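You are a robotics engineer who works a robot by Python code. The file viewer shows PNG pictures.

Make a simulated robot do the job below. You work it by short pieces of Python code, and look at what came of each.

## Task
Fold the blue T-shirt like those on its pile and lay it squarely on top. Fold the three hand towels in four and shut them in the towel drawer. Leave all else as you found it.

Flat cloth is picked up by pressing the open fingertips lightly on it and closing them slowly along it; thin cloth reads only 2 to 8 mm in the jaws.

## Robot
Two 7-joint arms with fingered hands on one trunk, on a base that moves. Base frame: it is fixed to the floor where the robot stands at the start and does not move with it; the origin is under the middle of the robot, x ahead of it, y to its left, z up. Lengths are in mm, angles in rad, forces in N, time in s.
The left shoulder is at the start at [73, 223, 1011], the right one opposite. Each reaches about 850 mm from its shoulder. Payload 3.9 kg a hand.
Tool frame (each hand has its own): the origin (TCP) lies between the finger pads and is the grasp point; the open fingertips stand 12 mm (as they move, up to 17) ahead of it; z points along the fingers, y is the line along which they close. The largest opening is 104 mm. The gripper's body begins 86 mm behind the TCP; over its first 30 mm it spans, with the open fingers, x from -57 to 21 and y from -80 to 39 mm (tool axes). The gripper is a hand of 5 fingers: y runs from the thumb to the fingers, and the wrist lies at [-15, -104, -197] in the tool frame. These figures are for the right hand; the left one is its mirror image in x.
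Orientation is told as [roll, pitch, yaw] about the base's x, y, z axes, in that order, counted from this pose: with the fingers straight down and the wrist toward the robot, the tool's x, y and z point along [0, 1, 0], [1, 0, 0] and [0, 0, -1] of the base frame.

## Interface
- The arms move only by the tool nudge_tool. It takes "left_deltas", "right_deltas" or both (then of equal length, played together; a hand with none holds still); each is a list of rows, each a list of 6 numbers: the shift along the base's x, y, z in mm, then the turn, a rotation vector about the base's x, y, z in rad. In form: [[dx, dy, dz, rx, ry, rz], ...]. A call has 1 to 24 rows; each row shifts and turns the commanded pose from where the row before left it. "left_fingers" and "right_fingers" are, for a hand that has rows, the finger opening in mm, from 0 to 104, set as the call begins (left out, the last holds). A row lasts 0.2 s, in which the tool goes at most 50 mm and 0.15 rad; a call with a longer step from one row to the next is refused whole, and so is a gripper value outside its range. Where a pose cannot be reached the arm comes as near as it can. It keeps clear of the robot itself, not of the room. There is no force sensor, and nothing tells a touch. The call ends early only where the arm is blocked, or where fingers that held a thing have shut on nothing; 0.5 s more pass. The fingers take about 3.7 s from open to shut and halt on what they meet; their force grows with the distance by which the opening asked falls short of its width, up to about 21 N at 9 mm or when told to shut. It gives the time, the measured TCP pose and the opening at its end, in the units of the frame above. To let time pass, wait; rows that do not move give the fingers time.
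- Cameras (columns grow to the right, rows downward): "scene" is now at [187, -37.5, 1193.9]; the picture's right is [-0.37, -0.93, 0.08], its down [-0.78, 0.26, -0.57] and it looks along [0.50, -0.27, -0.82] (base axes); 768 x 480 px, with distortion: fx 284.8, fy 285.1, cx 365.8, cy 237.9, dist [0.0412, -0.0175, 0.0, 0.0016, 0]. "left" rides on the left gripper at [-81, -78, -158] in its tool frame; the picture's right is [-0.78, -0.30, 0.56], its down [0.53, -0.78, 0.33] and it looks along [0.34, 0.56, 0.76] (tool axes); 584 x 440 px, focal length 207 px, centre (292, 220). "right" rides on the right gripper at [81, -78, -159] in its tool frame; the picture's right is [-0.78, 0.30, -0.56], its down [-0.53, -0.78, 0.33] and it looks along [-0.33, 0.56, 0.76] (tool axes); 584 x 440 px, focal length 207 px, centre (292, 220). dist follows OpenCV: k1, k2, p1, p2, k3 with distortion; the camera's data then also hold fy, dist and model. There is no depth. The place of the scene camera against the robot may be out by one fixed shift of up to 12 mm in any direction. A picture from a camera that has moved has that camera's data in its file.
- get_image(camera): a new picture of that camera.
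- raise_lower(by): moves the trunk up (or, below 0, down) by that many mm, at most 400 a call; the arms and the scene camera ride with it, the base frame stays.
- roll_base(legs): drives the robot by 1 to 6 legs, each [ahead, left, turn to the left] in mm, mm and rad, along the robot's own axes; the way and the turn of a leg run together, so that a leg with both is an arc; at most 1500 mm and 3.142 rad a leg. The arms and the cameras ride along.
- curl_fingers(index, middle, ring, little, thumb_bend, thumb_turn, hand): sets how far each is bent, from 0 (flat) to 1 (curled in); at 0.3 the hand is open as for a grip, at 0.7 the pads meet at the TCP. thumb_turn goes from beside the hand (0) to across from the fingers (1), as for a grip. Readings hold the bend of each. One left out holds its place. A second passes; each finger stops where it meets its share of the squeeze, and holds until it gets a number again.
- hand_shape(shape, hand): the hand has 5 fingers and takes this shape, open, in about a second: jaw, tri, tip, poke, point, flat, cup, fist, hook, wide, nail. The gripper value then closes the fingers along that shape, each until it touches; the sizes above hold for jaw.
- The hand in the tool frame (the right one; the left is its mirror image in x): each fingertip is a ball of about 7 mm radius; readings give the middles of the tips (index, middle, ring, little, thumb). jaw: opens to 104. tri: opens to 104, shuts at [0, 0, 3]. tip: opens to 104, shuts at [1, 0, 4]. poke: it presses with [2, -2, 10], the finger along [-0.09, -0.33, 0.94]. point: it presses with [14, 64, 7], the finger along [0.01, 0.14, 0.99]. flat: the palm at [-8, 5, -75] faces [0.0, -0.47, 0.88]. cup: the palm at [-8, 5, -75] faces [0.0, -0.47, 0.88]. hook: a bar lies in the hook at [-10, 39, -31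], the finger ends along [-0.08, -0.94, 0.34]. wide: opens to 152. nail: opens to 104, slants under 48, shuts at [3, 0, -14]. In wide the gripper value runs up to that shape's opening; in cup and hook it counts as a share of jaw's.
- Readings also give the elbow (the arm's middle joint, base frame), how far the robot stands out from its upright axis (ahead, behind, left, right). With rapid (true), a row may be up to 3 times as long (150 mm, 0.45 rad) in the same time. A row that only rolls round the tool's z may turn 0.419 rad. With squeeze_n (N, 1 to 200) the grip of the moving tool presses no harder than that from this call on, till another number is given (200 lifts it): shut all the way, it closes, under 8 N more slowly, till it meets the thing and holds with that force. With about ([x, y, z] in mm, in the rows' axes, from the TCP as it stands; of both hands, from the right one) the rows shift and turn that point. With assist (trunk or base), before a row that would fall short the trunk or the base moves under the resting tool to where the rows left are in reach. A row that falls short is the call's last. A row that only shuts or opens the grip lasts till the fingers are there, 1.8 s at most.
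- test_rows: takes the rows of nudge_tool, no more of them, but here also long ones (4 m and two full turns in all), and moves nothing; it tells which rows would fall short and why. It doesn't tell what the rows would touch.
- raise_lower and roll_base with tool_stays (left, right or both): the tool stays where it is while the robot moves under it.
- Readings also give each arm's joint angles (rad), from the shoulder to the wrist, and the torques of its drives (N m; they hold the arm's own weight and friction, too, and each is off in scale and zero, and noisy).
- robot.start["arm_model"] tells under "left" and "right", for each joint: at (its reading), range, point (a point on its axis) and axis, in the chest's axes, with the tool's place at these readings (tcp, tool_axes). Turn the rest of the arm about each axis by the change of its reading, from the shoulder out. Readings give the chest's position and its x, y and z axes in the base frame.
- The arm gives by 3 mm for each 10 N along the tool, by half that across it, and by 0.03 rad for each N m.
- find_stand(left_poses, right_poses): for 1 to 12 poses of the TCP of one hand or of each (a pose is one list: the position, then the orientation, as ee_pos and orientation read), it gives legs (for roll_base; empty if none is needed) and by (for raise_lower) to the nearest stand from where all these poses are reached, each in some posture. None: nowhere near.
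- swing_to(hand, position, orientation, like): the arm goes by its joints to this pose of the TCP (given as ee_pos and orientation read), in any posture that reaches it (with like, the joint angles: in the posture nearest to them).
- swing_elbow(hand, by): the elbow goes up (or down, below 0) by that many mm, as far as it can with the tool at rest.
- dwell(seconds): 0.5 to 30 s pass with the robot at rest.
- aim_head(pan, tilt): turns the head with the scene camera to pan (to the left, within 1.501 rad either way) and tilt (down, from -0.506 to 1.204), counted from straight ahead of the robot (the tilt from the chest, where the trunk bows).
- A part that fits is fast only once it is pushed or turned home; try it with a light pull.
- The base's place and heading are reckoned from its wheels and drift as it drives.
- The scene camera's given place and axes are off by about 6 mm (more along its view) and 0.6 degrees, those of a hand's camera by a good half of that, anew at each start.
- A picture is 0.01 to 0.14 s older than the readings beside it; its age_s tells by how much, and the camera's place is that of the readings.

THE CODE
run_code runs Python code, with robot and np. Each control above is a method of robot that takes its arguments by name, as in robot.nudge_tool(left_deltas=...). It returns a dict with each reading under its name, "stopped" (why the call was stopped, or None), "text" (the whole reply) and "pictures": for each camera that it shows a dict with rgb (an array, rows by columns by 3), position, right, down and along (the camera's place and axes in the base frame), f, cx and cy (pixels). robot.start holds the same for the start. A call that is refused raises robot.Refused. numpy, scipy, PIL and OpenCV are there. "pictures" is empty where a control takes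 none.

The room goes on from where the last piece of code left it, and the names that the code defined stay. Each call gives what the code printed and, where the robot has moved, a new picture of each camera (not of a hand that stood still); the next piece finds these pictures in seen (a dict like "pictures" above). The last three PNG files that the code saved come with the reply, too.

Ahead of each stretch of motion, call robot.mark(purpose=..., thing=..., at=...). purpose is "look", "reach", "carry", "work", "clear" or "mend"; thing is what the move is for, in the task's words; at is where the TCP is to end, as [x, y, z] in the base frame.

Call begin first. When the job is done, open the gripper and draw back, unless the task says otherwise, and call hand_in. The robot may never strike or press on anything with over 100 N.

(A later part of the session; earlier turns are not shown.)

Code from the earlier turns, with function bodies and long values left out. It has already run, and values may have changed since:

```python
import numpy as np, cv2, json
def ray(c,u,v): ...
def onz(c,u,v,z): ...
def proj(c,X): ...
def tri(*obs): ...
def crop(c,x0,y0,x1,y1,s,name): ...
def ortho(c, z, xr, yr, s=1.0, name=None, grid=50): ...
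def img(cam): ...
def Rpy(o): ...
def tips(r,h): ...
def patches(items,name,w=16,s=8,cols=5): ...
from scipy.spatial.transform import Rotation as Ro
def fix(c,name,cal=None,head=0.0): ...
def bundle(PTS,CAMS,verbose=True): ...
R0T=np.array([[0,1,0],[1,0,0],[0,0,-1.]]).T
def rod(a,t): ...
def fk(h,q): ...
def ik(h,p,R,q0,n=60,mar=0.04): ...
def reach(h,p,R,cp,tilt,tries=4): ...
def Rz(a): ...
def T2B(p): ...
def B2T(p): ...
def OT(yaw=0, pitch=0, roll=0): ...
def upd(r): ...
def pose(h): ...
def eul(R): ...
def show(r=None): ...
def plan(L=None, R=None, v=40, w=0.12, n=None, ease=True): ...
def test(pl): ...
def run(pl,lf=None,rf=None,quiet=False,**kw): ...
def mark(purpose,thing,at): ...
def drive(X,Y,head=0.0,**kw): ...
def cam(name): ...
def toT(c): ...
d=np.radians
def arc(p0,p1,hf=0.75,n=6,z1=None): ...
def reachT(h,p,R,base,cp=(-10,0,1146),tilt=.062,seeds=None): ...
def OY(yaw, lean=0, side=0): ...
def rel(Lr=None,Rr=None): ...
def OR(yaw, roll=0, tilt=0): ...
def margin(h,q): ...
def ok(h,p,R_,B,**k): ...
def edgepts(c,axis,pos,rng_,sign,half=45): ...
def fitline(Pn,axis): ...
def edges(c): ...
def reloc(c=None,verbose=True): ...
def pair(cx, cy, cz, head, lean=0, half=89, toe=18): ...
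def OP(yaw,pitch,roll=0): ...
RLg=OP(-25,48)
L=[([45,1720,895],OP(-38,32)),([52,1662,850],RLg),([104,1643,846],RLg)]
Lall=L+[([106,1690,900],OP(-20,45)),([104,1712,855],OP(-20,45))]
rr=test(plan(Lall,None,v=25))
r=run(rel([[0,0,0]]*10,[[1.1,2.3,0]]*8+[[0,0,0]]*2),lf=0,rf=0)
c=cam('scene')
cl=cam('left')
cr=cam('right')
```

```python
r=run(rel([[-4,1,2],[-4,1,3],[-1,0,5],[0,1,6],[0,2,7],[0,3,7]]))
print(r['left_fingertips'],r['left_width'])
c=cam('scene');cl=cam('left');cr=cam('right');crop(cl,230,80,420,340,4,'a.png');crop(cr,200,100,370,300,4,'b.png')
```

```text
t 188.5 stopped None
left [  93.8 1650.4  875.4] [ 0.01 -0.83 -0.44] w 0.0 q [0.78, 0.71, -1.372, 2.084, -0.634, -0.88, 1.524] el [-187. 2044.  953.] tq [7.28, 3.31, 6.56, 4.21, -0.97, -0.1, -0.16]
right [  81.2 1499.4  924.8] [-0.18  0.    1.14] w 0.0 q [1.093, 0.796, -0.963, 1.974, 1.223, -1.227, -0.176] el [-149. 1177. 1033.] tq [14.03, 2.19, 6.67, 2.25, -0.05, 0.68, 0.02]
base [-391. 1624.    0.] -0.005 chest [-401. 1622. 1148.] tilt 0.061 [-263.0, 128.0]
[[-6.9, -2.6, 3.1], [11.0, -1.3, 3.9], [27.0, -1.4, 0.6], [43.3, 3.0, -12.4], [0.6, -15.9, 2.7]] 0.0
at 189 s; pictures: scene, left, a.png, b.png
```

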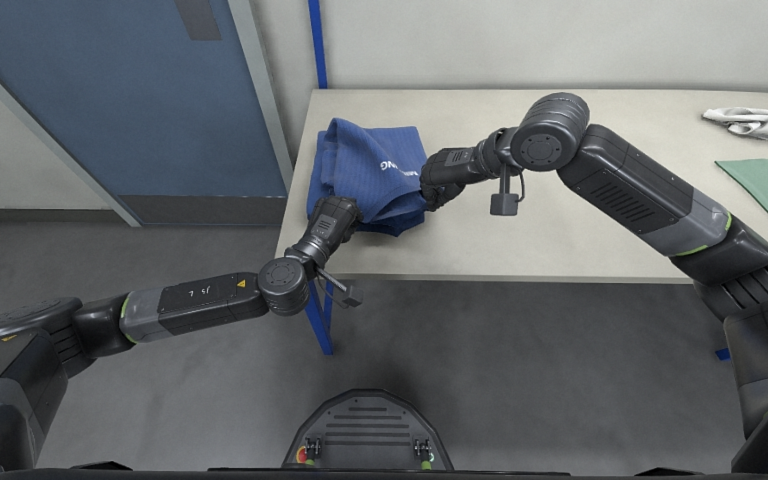

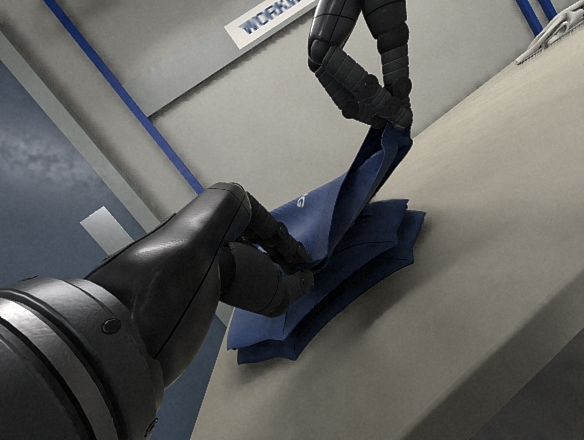

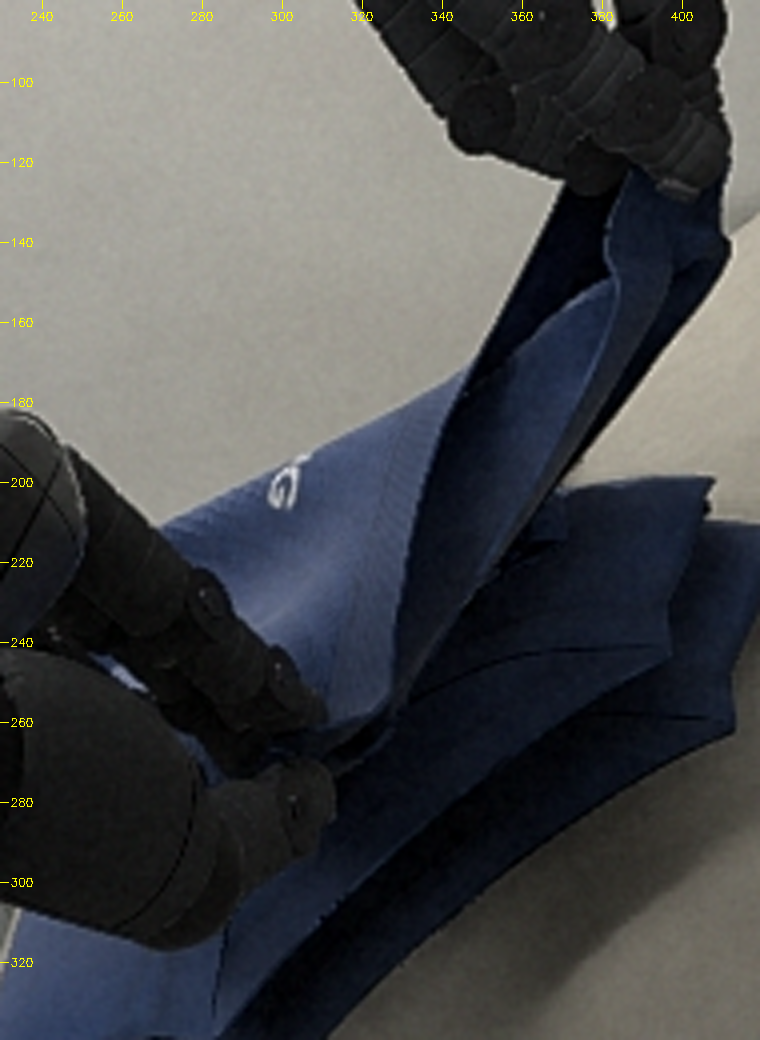

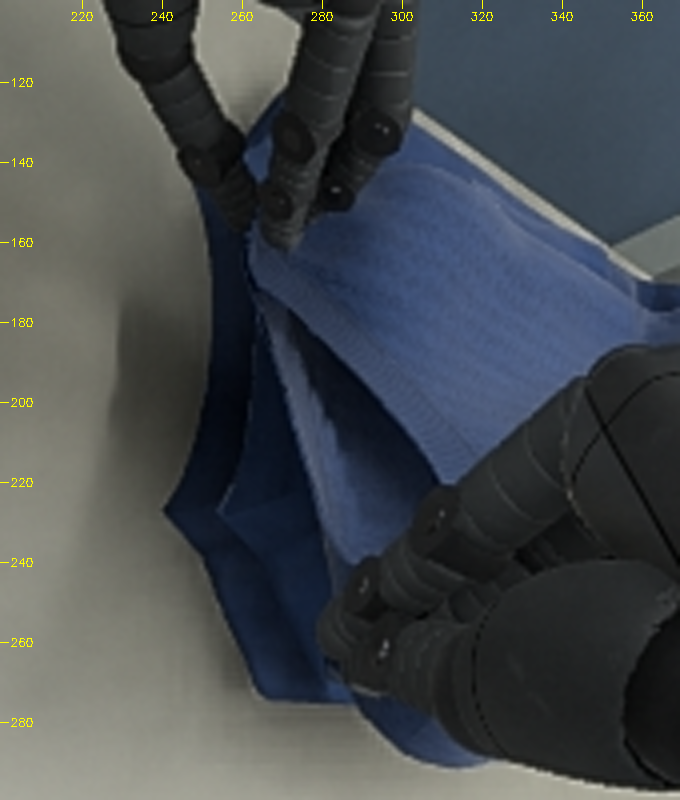

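```python
L=[([98,1680,925],OP(-25,48)),([100,1718,950],OP(-25,48))]
R=[([92,1525,940],OR(65,-12)),([98,1561,950],OR(65,-15))]
r=run(plan(L,R,v=14))
for h in('left','right'): print(r[h+'_fingertips'],r[h+'_width'])
c=cam('scene');cl=cam('left');cr=cam('right');crop(cl,200,140,460,420,4,'a.png');crop(c,280,100,460,260,6,'b.png')
```

```text
t 190.9 stopped None
left [  99.8 1718.2  950.1] [-0.01 -0.83 -0.43] w 0.0 q [0.925, 0.965, -1.306, 2.258, -0.393, -0.806, 1.501] el [-205. 2104. 1018.] tq [7.42, 3.96, 6.89, 2.71, -0.9, -0.22, -0.24]
right [  98.4 1561.7  950.4] [-0.26 -0.    1.14] w 0.0 q [1.197, 0.602, -1.025, 1.936, 1.073, -1.307, -0.056] el [-104. 1228. 1037.] tq [14.68, -0.12, 6.52, 2.47, -0.15, 0.78, 0.04]
base [-391. 1624.    0.] -0.005 chest [-401. 1623. 1148.] tilt 0.062 [-263.0, 128.0]
[[-6.9, -2.6, 3.1], [11.0, -1.3, 3.9], [27.0, -1.4, 0.6], [43.3, 3.0, -12.4], [0.6, -15.9, 2.7]] 0.0
[[5.4, 2.8, 3.8], [-13.0, 0.0, 3.4], [-28.4, 0.3, 0.2], [-43.3, 2.3, -12.1], [-2.3, -0.5, 3.8]] 0.0
at 191 s; pictures: scene, right, left, a.png, b.png
```

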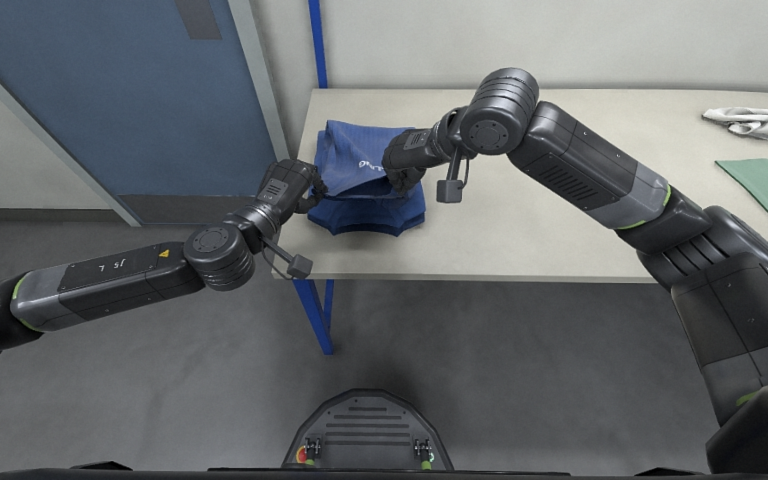

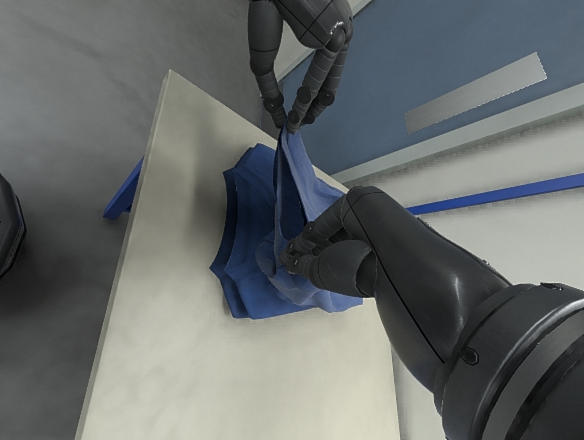

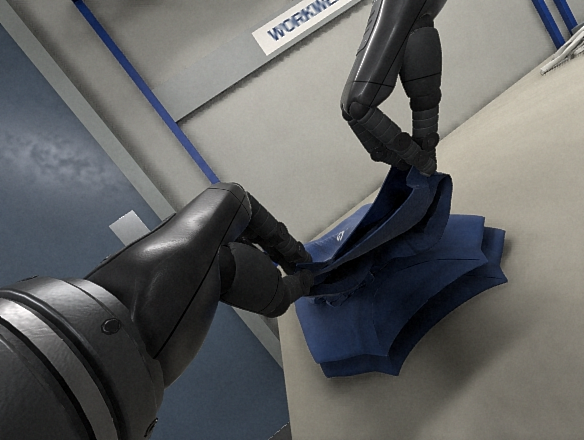

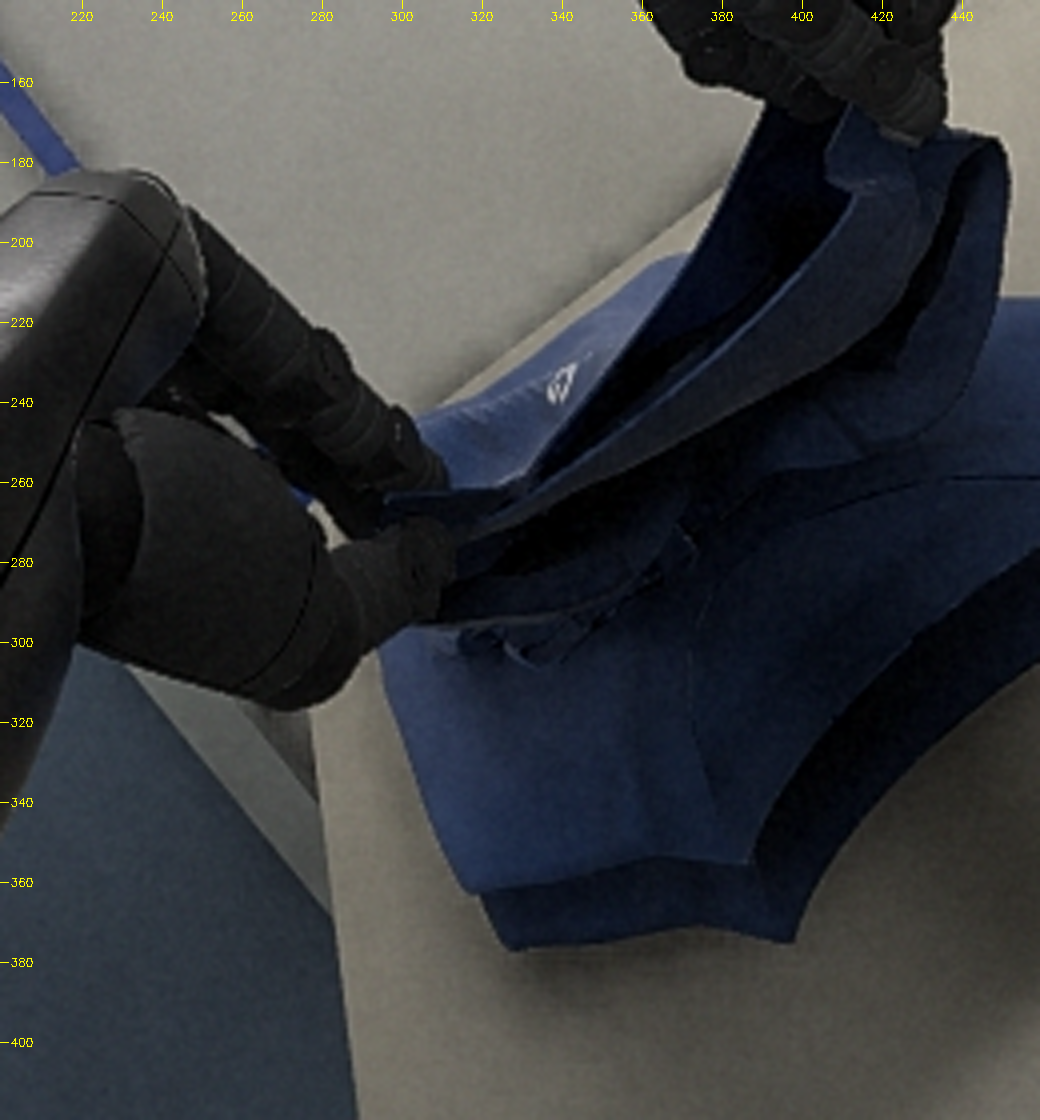

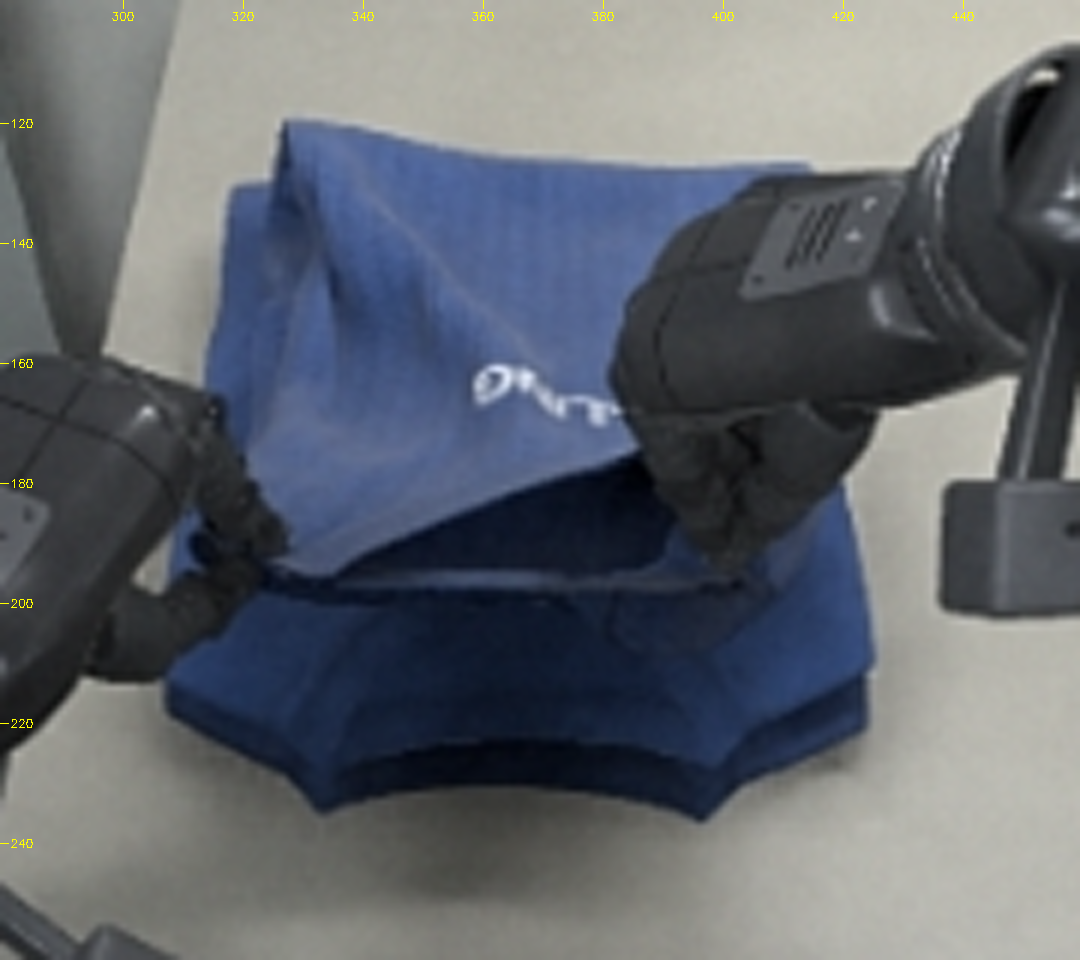

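```python
L=[([108,1735,1000],OP(-22,48)),([135,1752,1040],OP(-20,48))]
R=[([108,1578,1000],OR(65,-18)),([140,1596,1040],OR(65,-22))]
r=run(plan(L,R,v=14))
c=cam('scene');cl=cam('left');cr=cam('right');crop(cl,200,140,460,420,4,'a.png');crop(c,280,90,460,260,6,'b.png')
```

```text
t 193.8 stopped None
left [ 134.6 1751.7 1040.1] [ 0.   -0.84 -0.35] w 0.0 q [1.182, 1.016, -1.244, 2.278, -0.019, -0.883, 1.363] el [-190. 2114. 1069.] tq [8.19, 3.19, 7.82, 1.87, -0.96, -0.12, -0.23]
right [ 139.5 1596.  1039.8] [-0.39 -0.    1.13] w 0.0 q [1.412, 0.435, -1.012, 1.778, 1.063, -1.424, -0.073] el [ -63. 1277. 1089.] tq [16.69, 0.2, 7.16, 1.51, -0.39, 0.7, 0.05]
base [-391. 1624.    0.] -0.005 chest [-400. 1623. 1147.] tilt 0.063 [-263.0, 128.0]
at 194 s; pictures: scene, right, left, a.png, b.png
```

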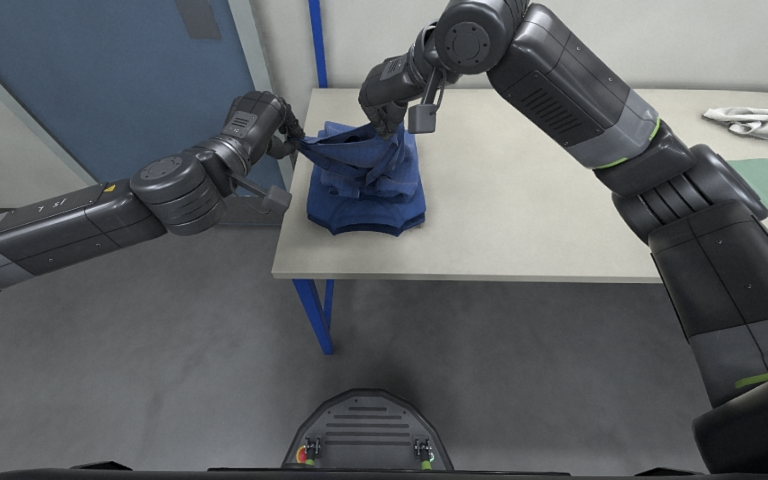

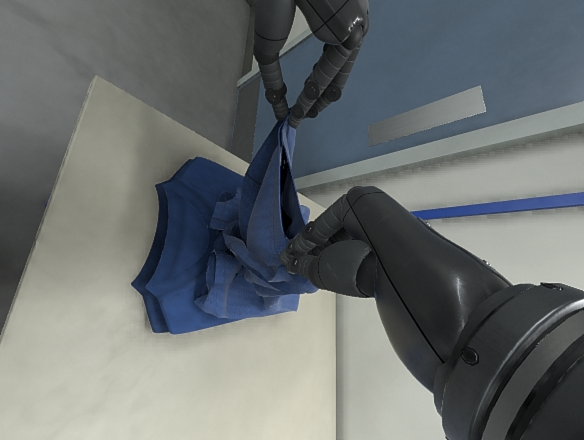

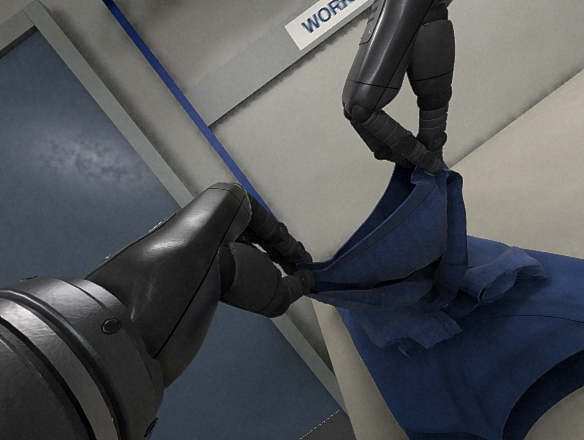

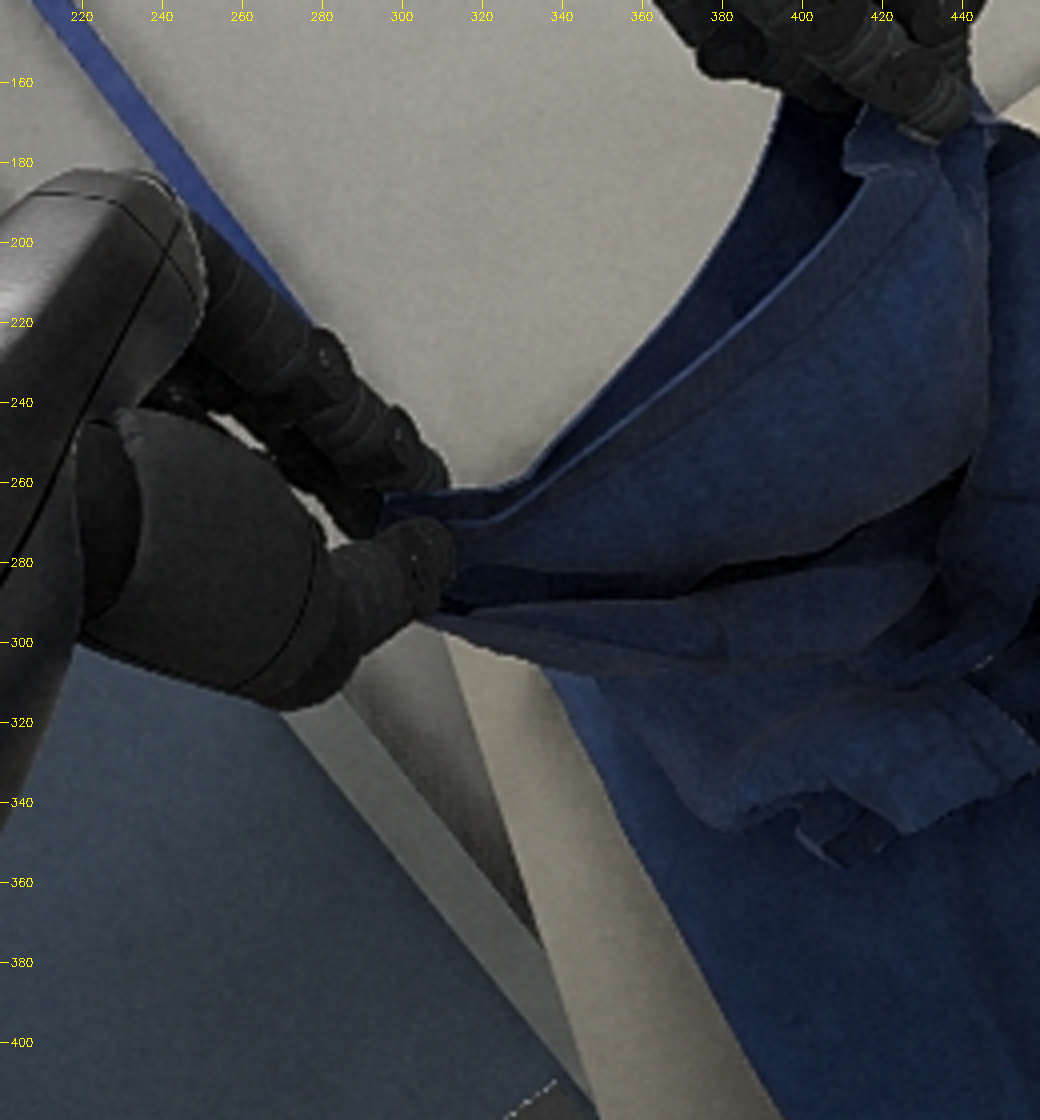

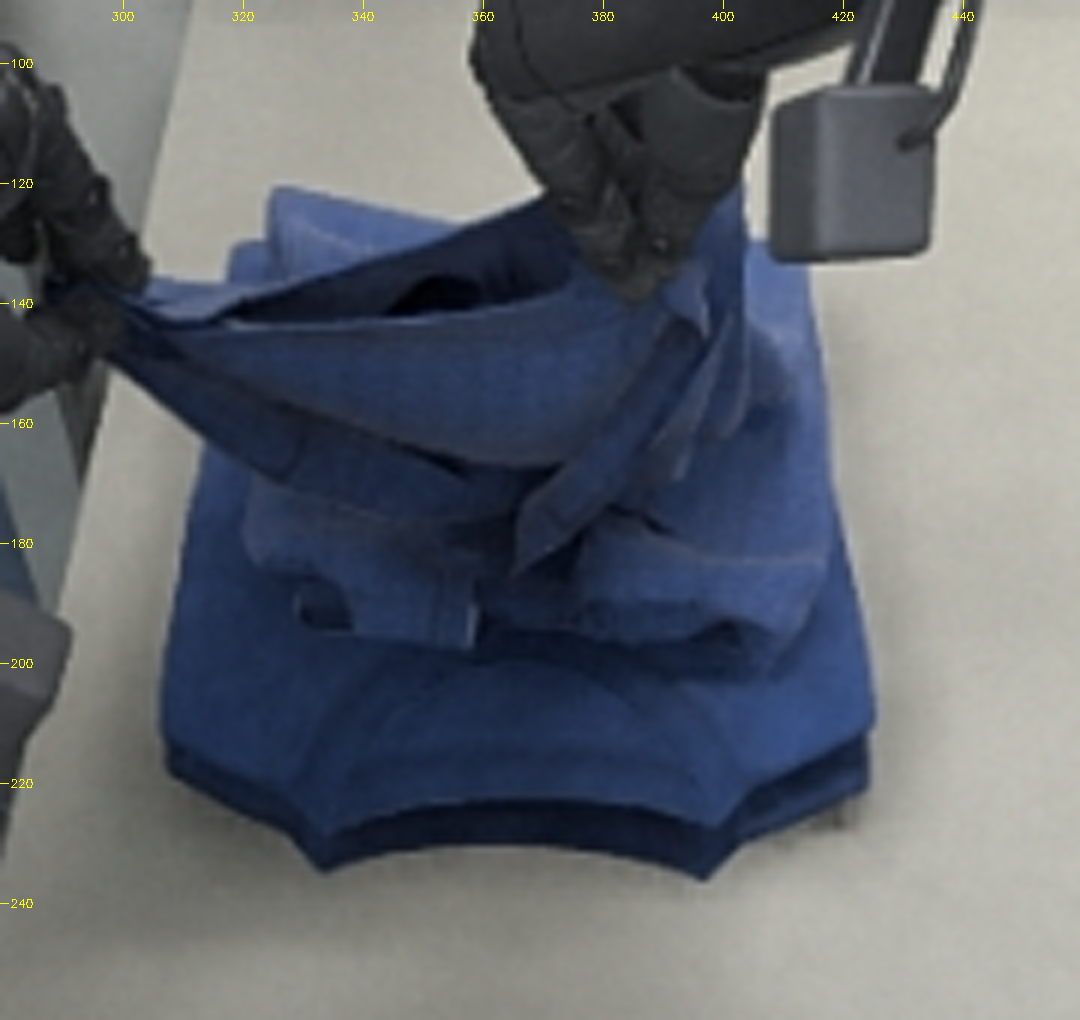

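```python
for n,u,v,z in [('low neck L',333.5,235,802),('low neck R',396.5,236,802),('sh L',306.5,211,833),('sh R',425,209,833),('far L',318,130,835),('hem L',330,194,842),('hem mid',358,197,842),('hem R',408,200,842)]: print(n,onz(c,u,v,z).round())
L=[([98,1752,1000],OP(-22,48)),([84,1750,925],OP(-22,48)),([86,1715,885],OP(-24,48))]
R=[([104,1596,1000],OR(65,-20)),([90,1594,925],OR(65,-18)),([90,1558,885],OR(65,-15))]
r=run(plan(L,R,v=14))
c=cam('scene');cl=cam('left');cr=cam('right');crop(cl,200,140,460,420,4,'a.png');crop(c,280,90,460,260,6,'b.png')
```

```text
low neck L [  95. 1707.  802.]
low neck R [  94. 1563.  802.]
sh L [ 140. 1770.  833.]
sh R [ 150. 1497.  833.]
far L [ 448. 1776.  835.]
hem L [ 186. 1719.  842.]
hem mid [ 177. 1653.  842.]
hem R [ 169. 1536.  842.]
t 198.2 stopped None
left [  86.3 1715.   885.6] [ 0.   -0.84 -0.42] w 0.0 q [0.75, 0.916, -1.328, 2.175, -0.672, -0.803, 1.621] el [-222. 2094.  983.] tq [6.94, 4.7, 6.33, 3.34, -0.92, -0.17, -0.16]
right [  88.8 1557.5  884.8] [-0.26  0.    1.13] w 0.0 q [1.08, 0.646, -1.1, 1.955, 0.96, -1.18, -0.045] el [-125. 1217. 1010.] tq [14.76, 0.76, 7.02, 2.57, -0.24, 0.67, 0.02]
base [-391. 1624.    0.] -0.005 chest [-401. 1623. 1147.] tilt 0.062 [-263.0, 128.0]
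at 198 s; pictures: scene, right, left, a.png, b.png
```

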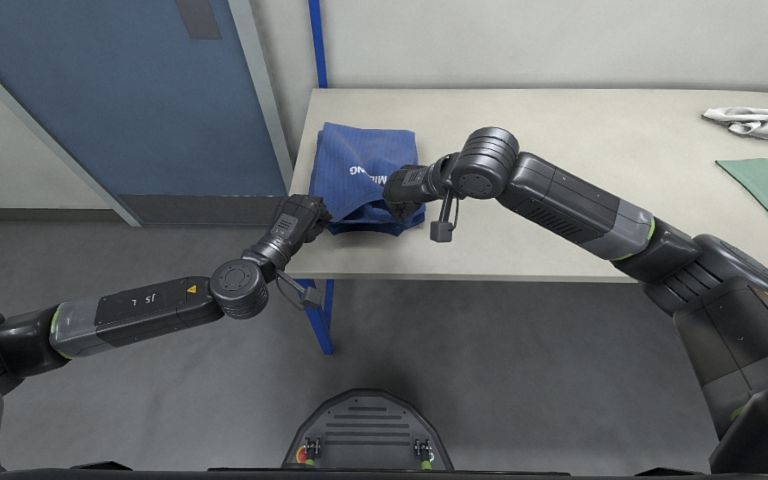

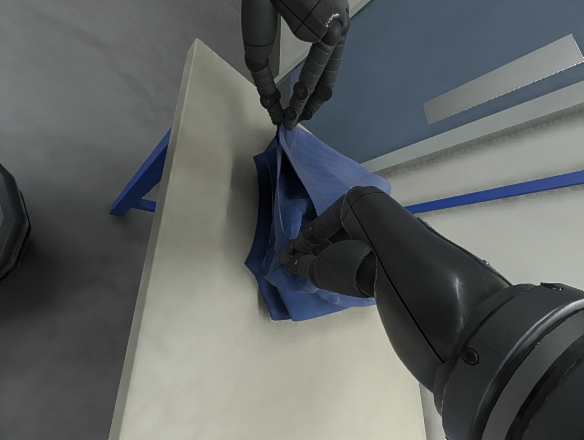

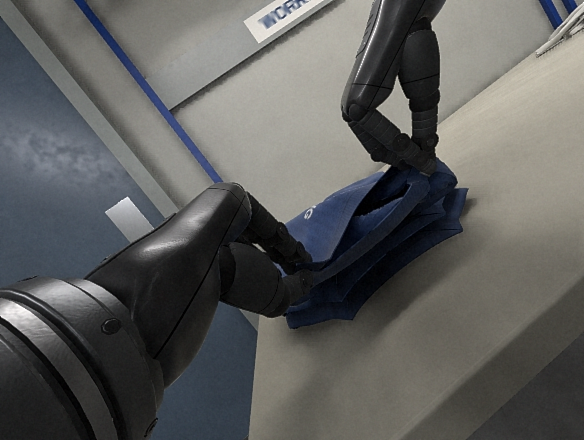

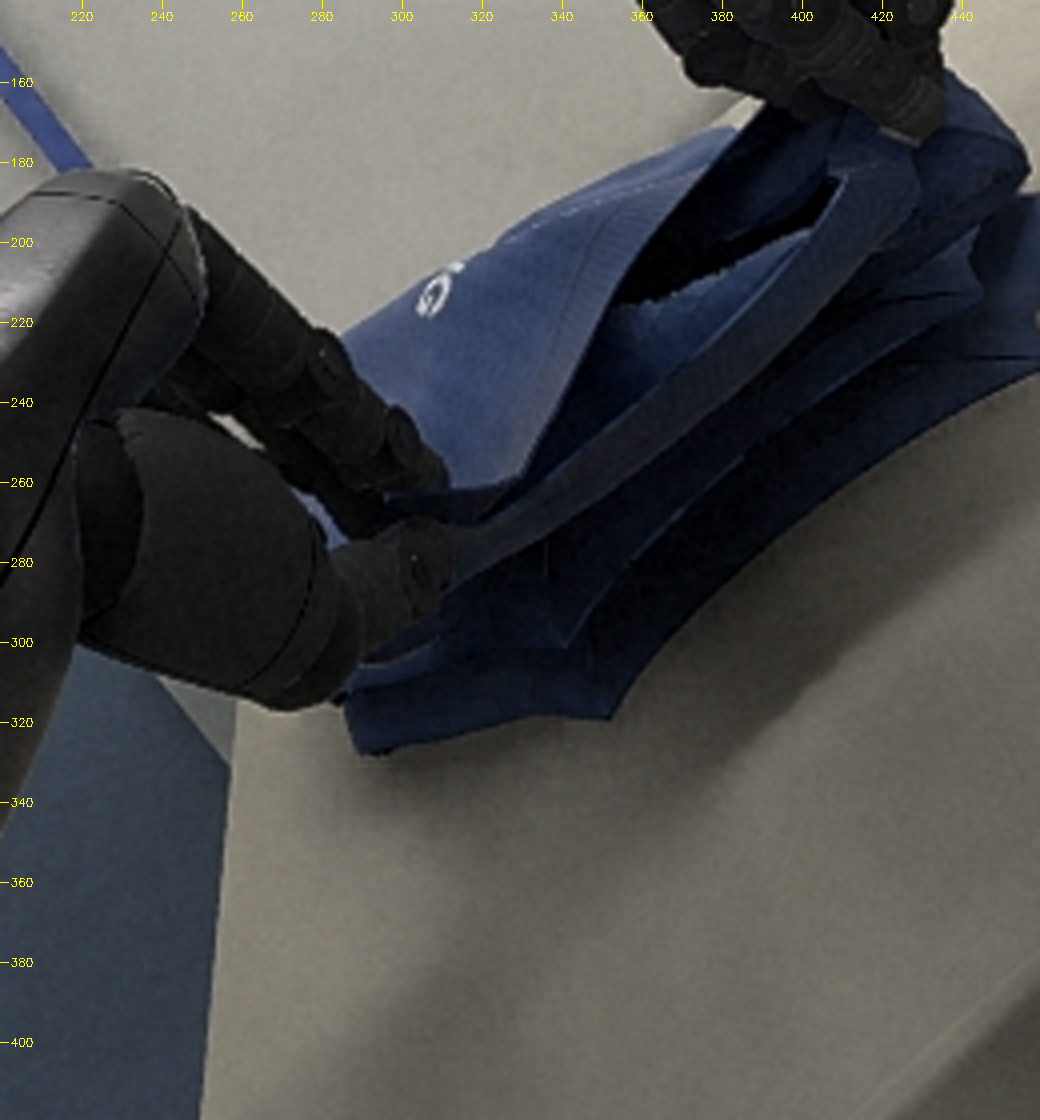

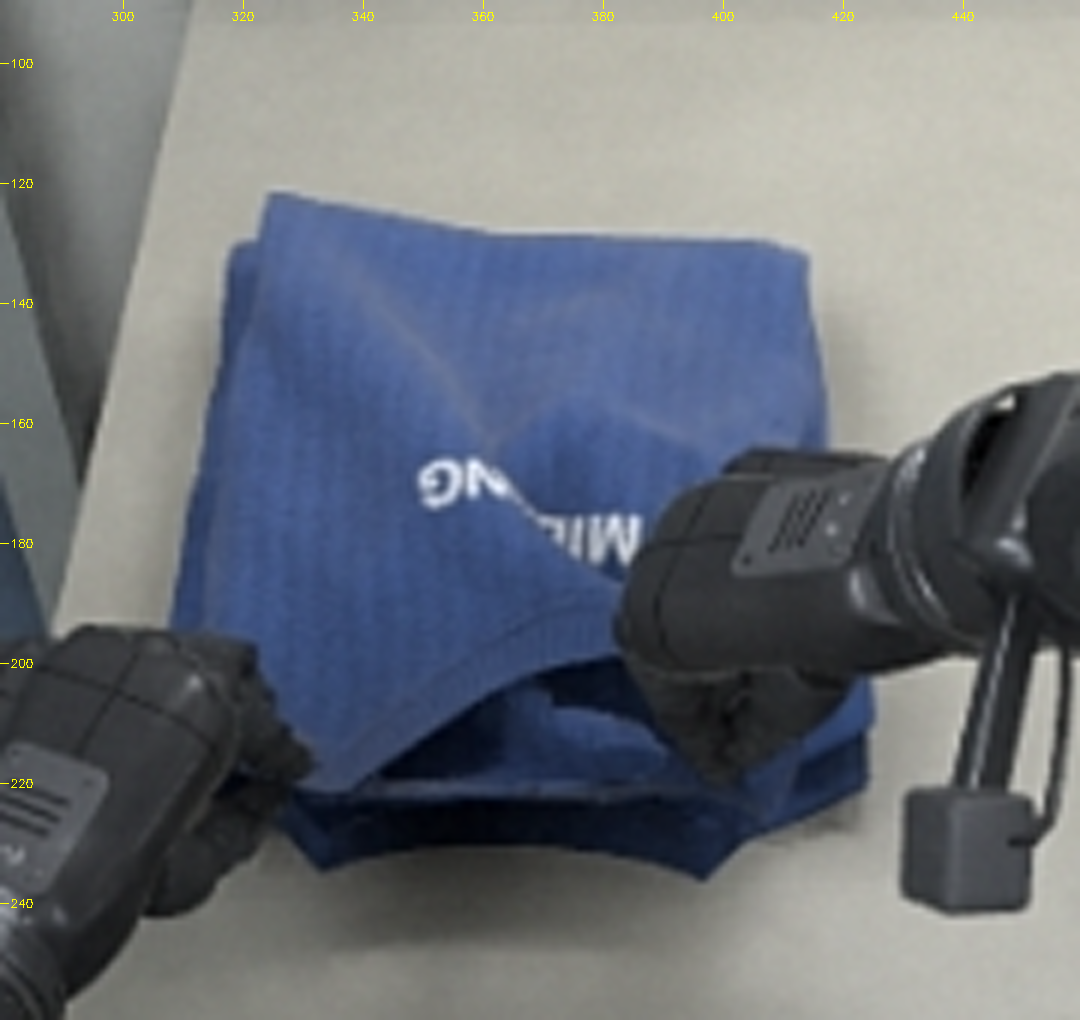

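```python
r=run(plan([([80,1716,872],OP(-24,48))],[([103,1561,868],OR(65,-15))],v=8),quiet=True)
R=[([103,1564,868],OR(65,-15)),([100,1570,868],OR(68,-18)),([80,1580,872],OR(72,-25)),([55,1584,890],OR(72,-25))]
r=run(plan(None,R,v=7,n=12),rf=36)
c=cam('scene');cl=cam('left');cr=cam('right');crop(cl,260,100,500,360,4,'a.png');crop(c,280,90,460,260,6,'b.png')
```

```text
t 203.2 stopped None
left [  80.2 1716.   871.9] [ 0.   -0.84 -0.42] w 0.0 q [0.705, 0.913, -1.326, 2.159, -0.735, -0.796, 1.653] el [-229. 2093.  976.] tq [6.45, 4.74, 5.84, 4.02, -0.81, -0.3, -0.18]
right [  55.6 1584.7  890.5] [-0.43  0.    1.25] w 38.4 q [1.056, 0.616, -1.157, 2.122, 0.759, -1.222, -0.023] el [-125. 1225. 1001.] tq [13.54, 0.02, 6.35, 3.26, -0.45, 0.63, 0.08]
base [-391. 1624.    0.] -0.005 chest [-401. 1623. 1147.] tilt 0.062 [-263.0, 128.0]
at 203 s; pictures: scene, right, left, a.png, b.png
```

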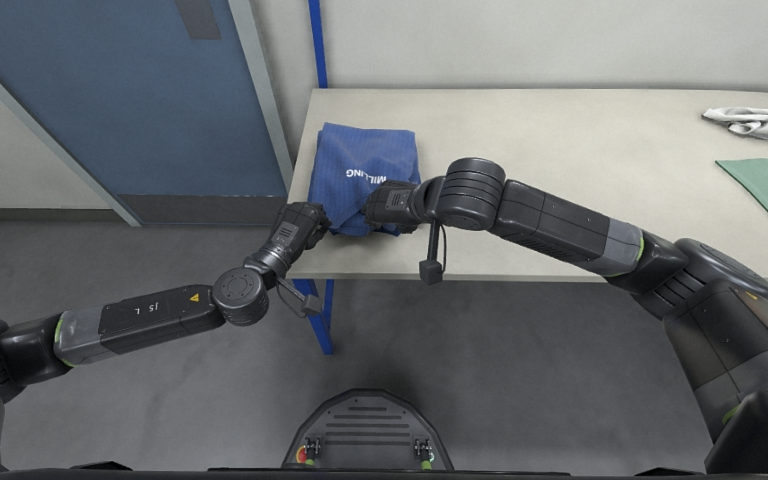

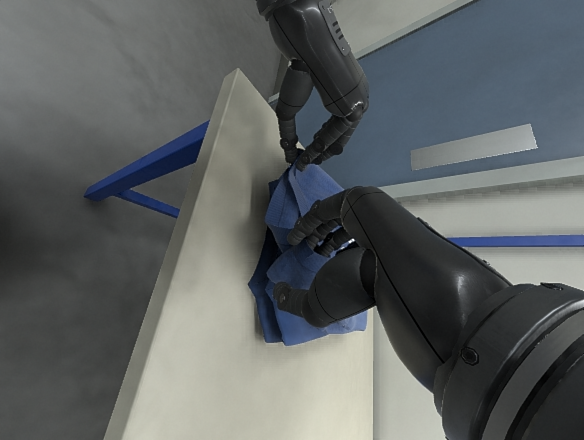

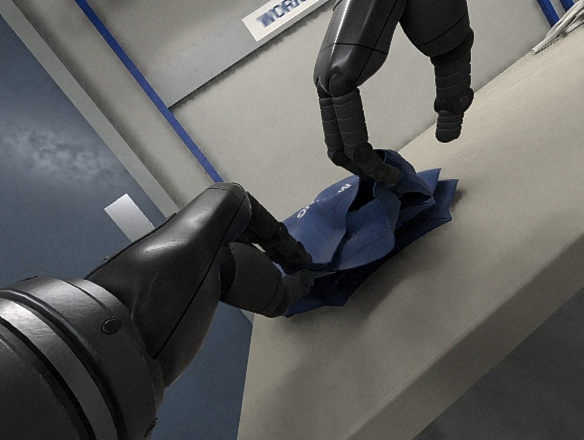

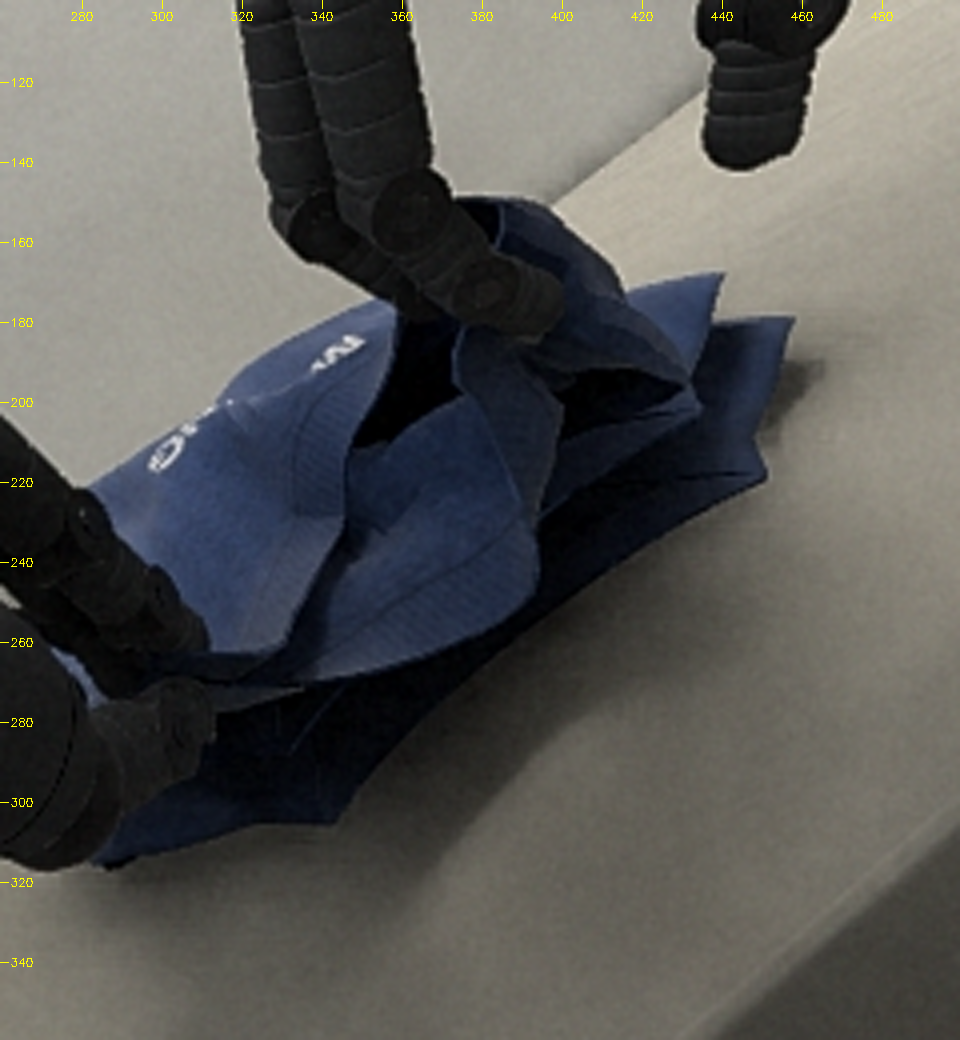

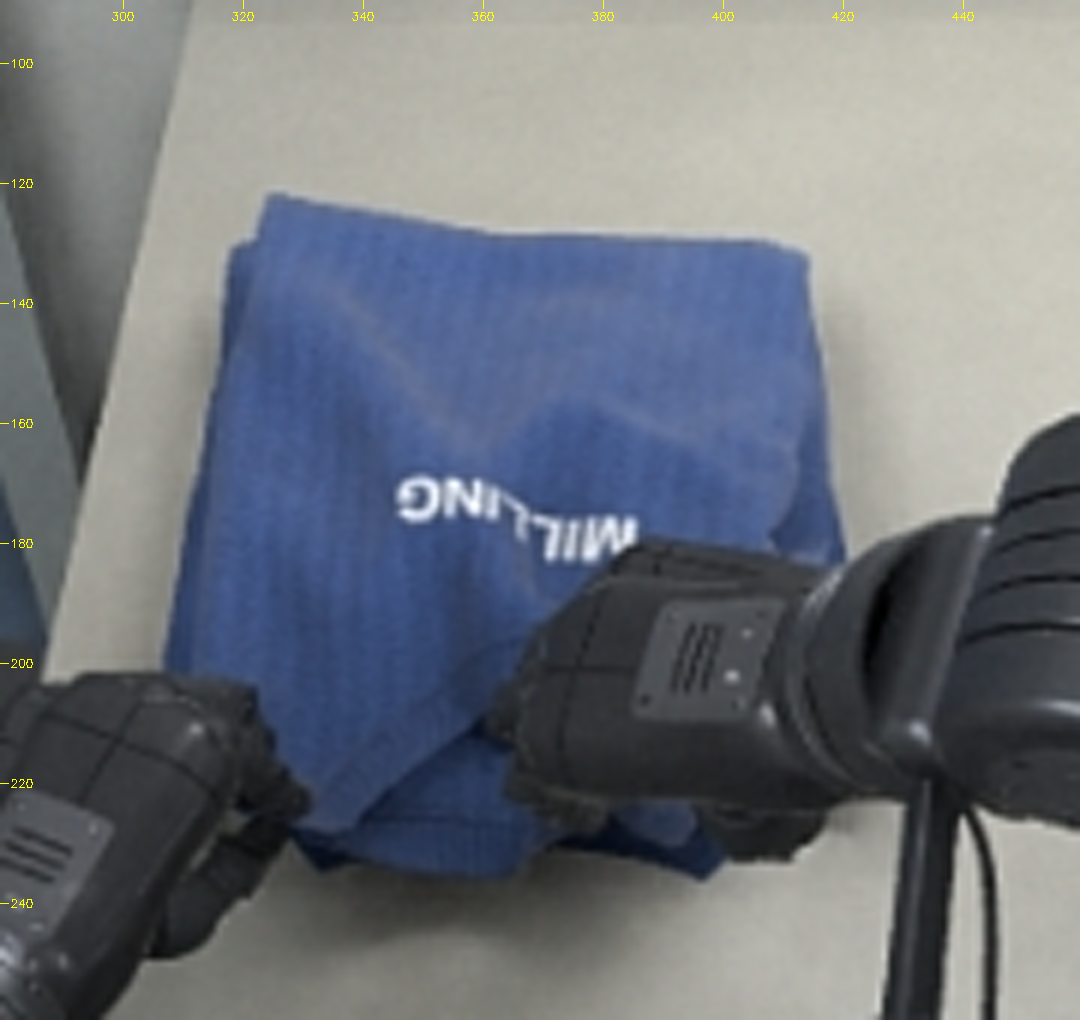

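```python
RR=OY(78,8,16); tip=np.array([100,1566,866.]); T=tip-RR@[-11,59,4]; print(T, T+RR@[0,-60,2])
pl=plan(None,[(T,RR)],v=8,n=12); rr=test(pl)
if 'every row' in rr['text']:
    r=run(pl,rf=104); print(B2T(tips(r,'right')).round())
    c=cam('scene');cl=cam('left');cr=cam('right');crop(cl,300,60,540,320,4,'a.png');crop(cr,220,150,400,350,4,'b.png')
```

```text
[  76.641 1512.515  851.45 ] [  64.566 1457.124  831.701]
N 12 every row is in reach
right fingertips at the last pose, as now bent (base frame): [[501.0, 1018.0, 855.0], [518.0, 1016.0, 856.0], [534.0, 1013.0, 861.0], [548.0, 1011.0, 875.0], [503.0, 968.0, 842.0]]
t 206.1 stopped None
left [  79.8 1715.8  872. ] [ 0.   -0.84 -0.42] w 0.0 q [0.702, 0.913, -1.326, 2.155, -0.74, -0.794, 1.656] el [-230. 2093.  977.] tq [6.92, 4.88, 5.83, 3.69, -0.91, -0.26, -0.17]
right [  76.5 1512.9  851.7] [-0.08 -0.31  1.36] w 101.8 q [0.888, 0.867, -1.005, 1.78, 1.698, -0.82, -0.826] el [-189. 1160. 1003.] tq [13.5, 3.25, 7.03, 3.22, 0.68, 0.63, -0.01]
base [-391. 1624.    0.] -0.005 chest [-401. 1622. 1149.] tilt 0.061 [-263.0, 128.0]
[[  84. 1570.  867.]
 [ 100. 1567.  867.]
 [ 116. 1563.  871.]
 [ 127. 1550.  889.]
 [  65. 1458.  832.]]
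at 206 s; pictures: scene, right, a.png, b.png
```

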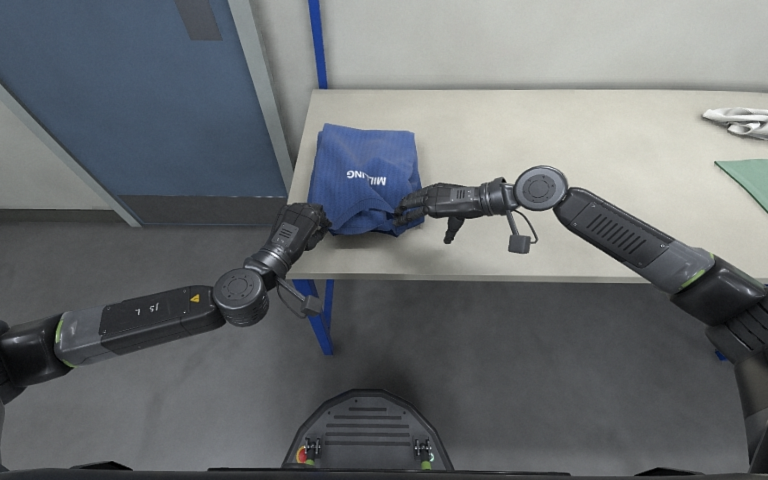

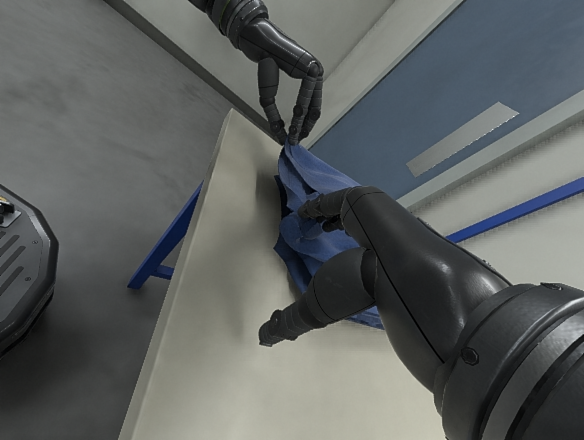

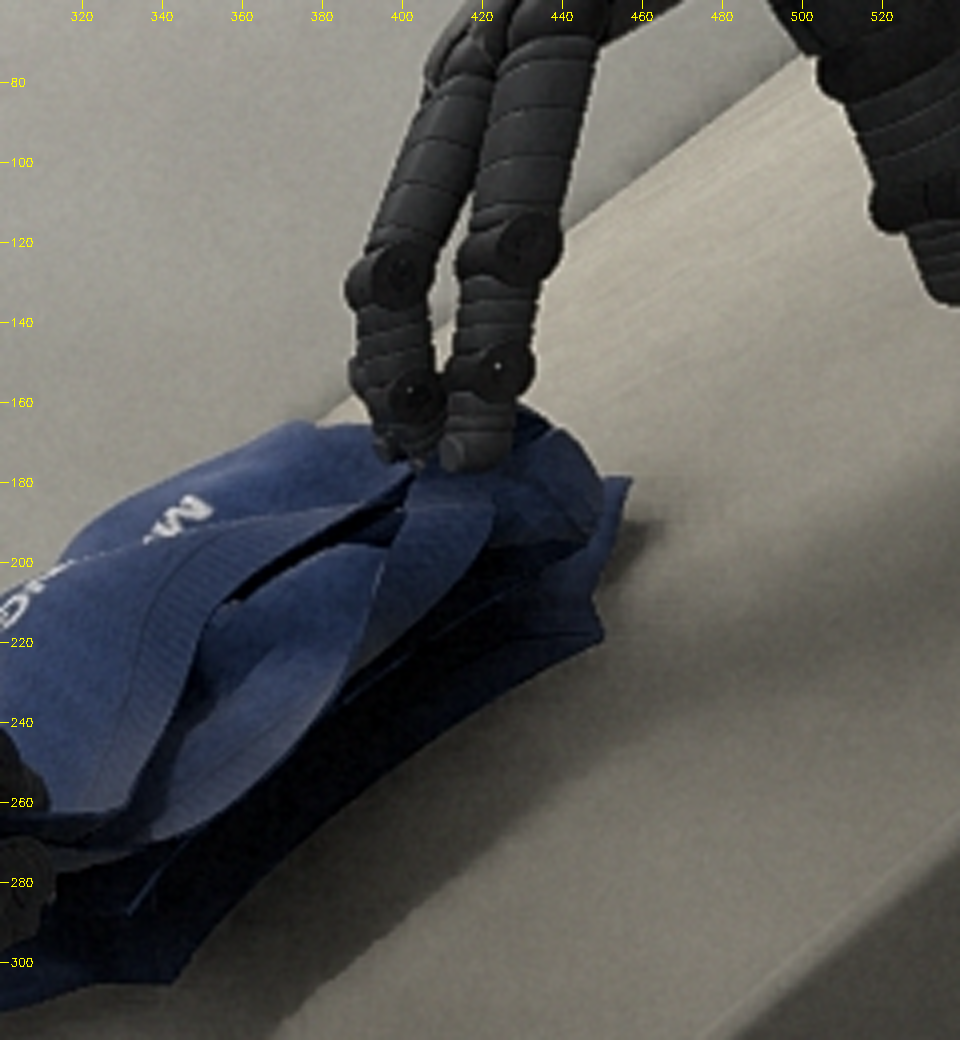

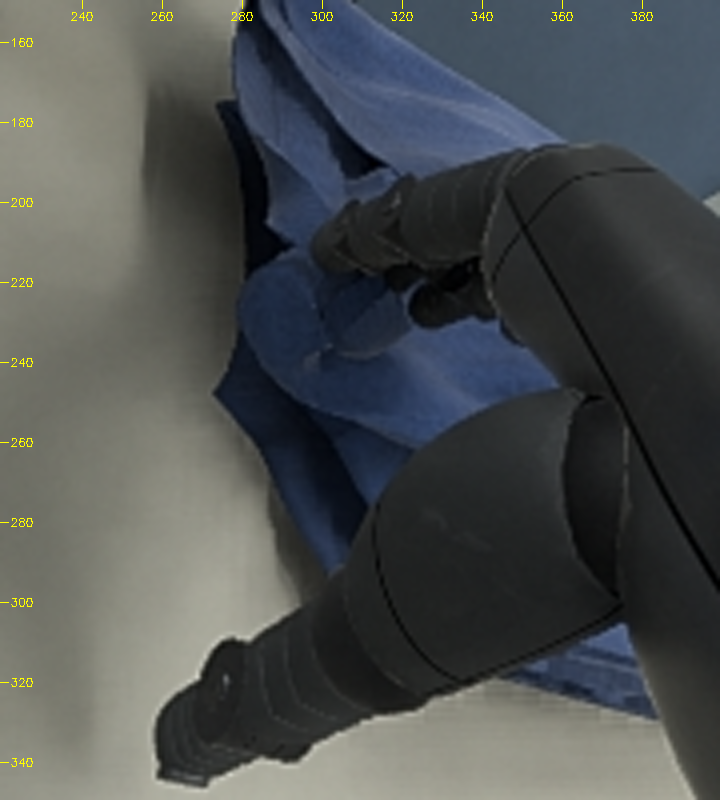

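```python
mark("clear","folded blue T-shirt on its pile",[20,1745,895])
pL,RL=pose('left');pR,RR=pose('right')
L=[(pL+[2,-1,-6],RL),(pL+[-4,1,-7],RL),(pL+[-30,12,-2],RL),(pL+[-62,28,22],RL)]
R=[(pR+[0,1,8],RR),(pR+[0,2,18],RR),(pR+[-2,2,35],RR),(pR+[-8,-4,60],RR)]
r=run(plan(L,R,v=8,n=12),lf=36)
c=cam('scene');cl=cam('left');cr=cam('right');crop(cl,230,100,480,340,4,'a.png');crop(c,280,90,460,260,6,'b.png');ortho(c,850,(0,520),(1400,1850),1.6,'c.png',50);
```

```text
t 209.4 stopped None
left [  18.4 1744.4  893.8] [ 0.   -0.84 -0.42] w 35.7 q [0.613, 1.094, -1.335, 2.377, -0.817, -0.862, 1.686] el [-271. 2127. 1006.] tq [4.51, 7.01, 5.74, 4.24, -1.02, -0.25, -0.17]
right [  68.  1509.3  912.2] [-0.08 -0.31  1.36] w 101.8 q [0.976, 0.916, -0.958, 1.878, 1.71, -0.899, -0.693] el [-187. 1150. 1026.] tq [12.69, 3.76, 6.92, 2.79, 0.59, 0.81, 0.01]
base [-391. 1624.    0.] -0.005 chest [-402. 1622. 1148.] tilt 0.061 [-263.0, 128.0]
at 209 s; pictures: scene, right, left, a.png, b.png, c.png
```

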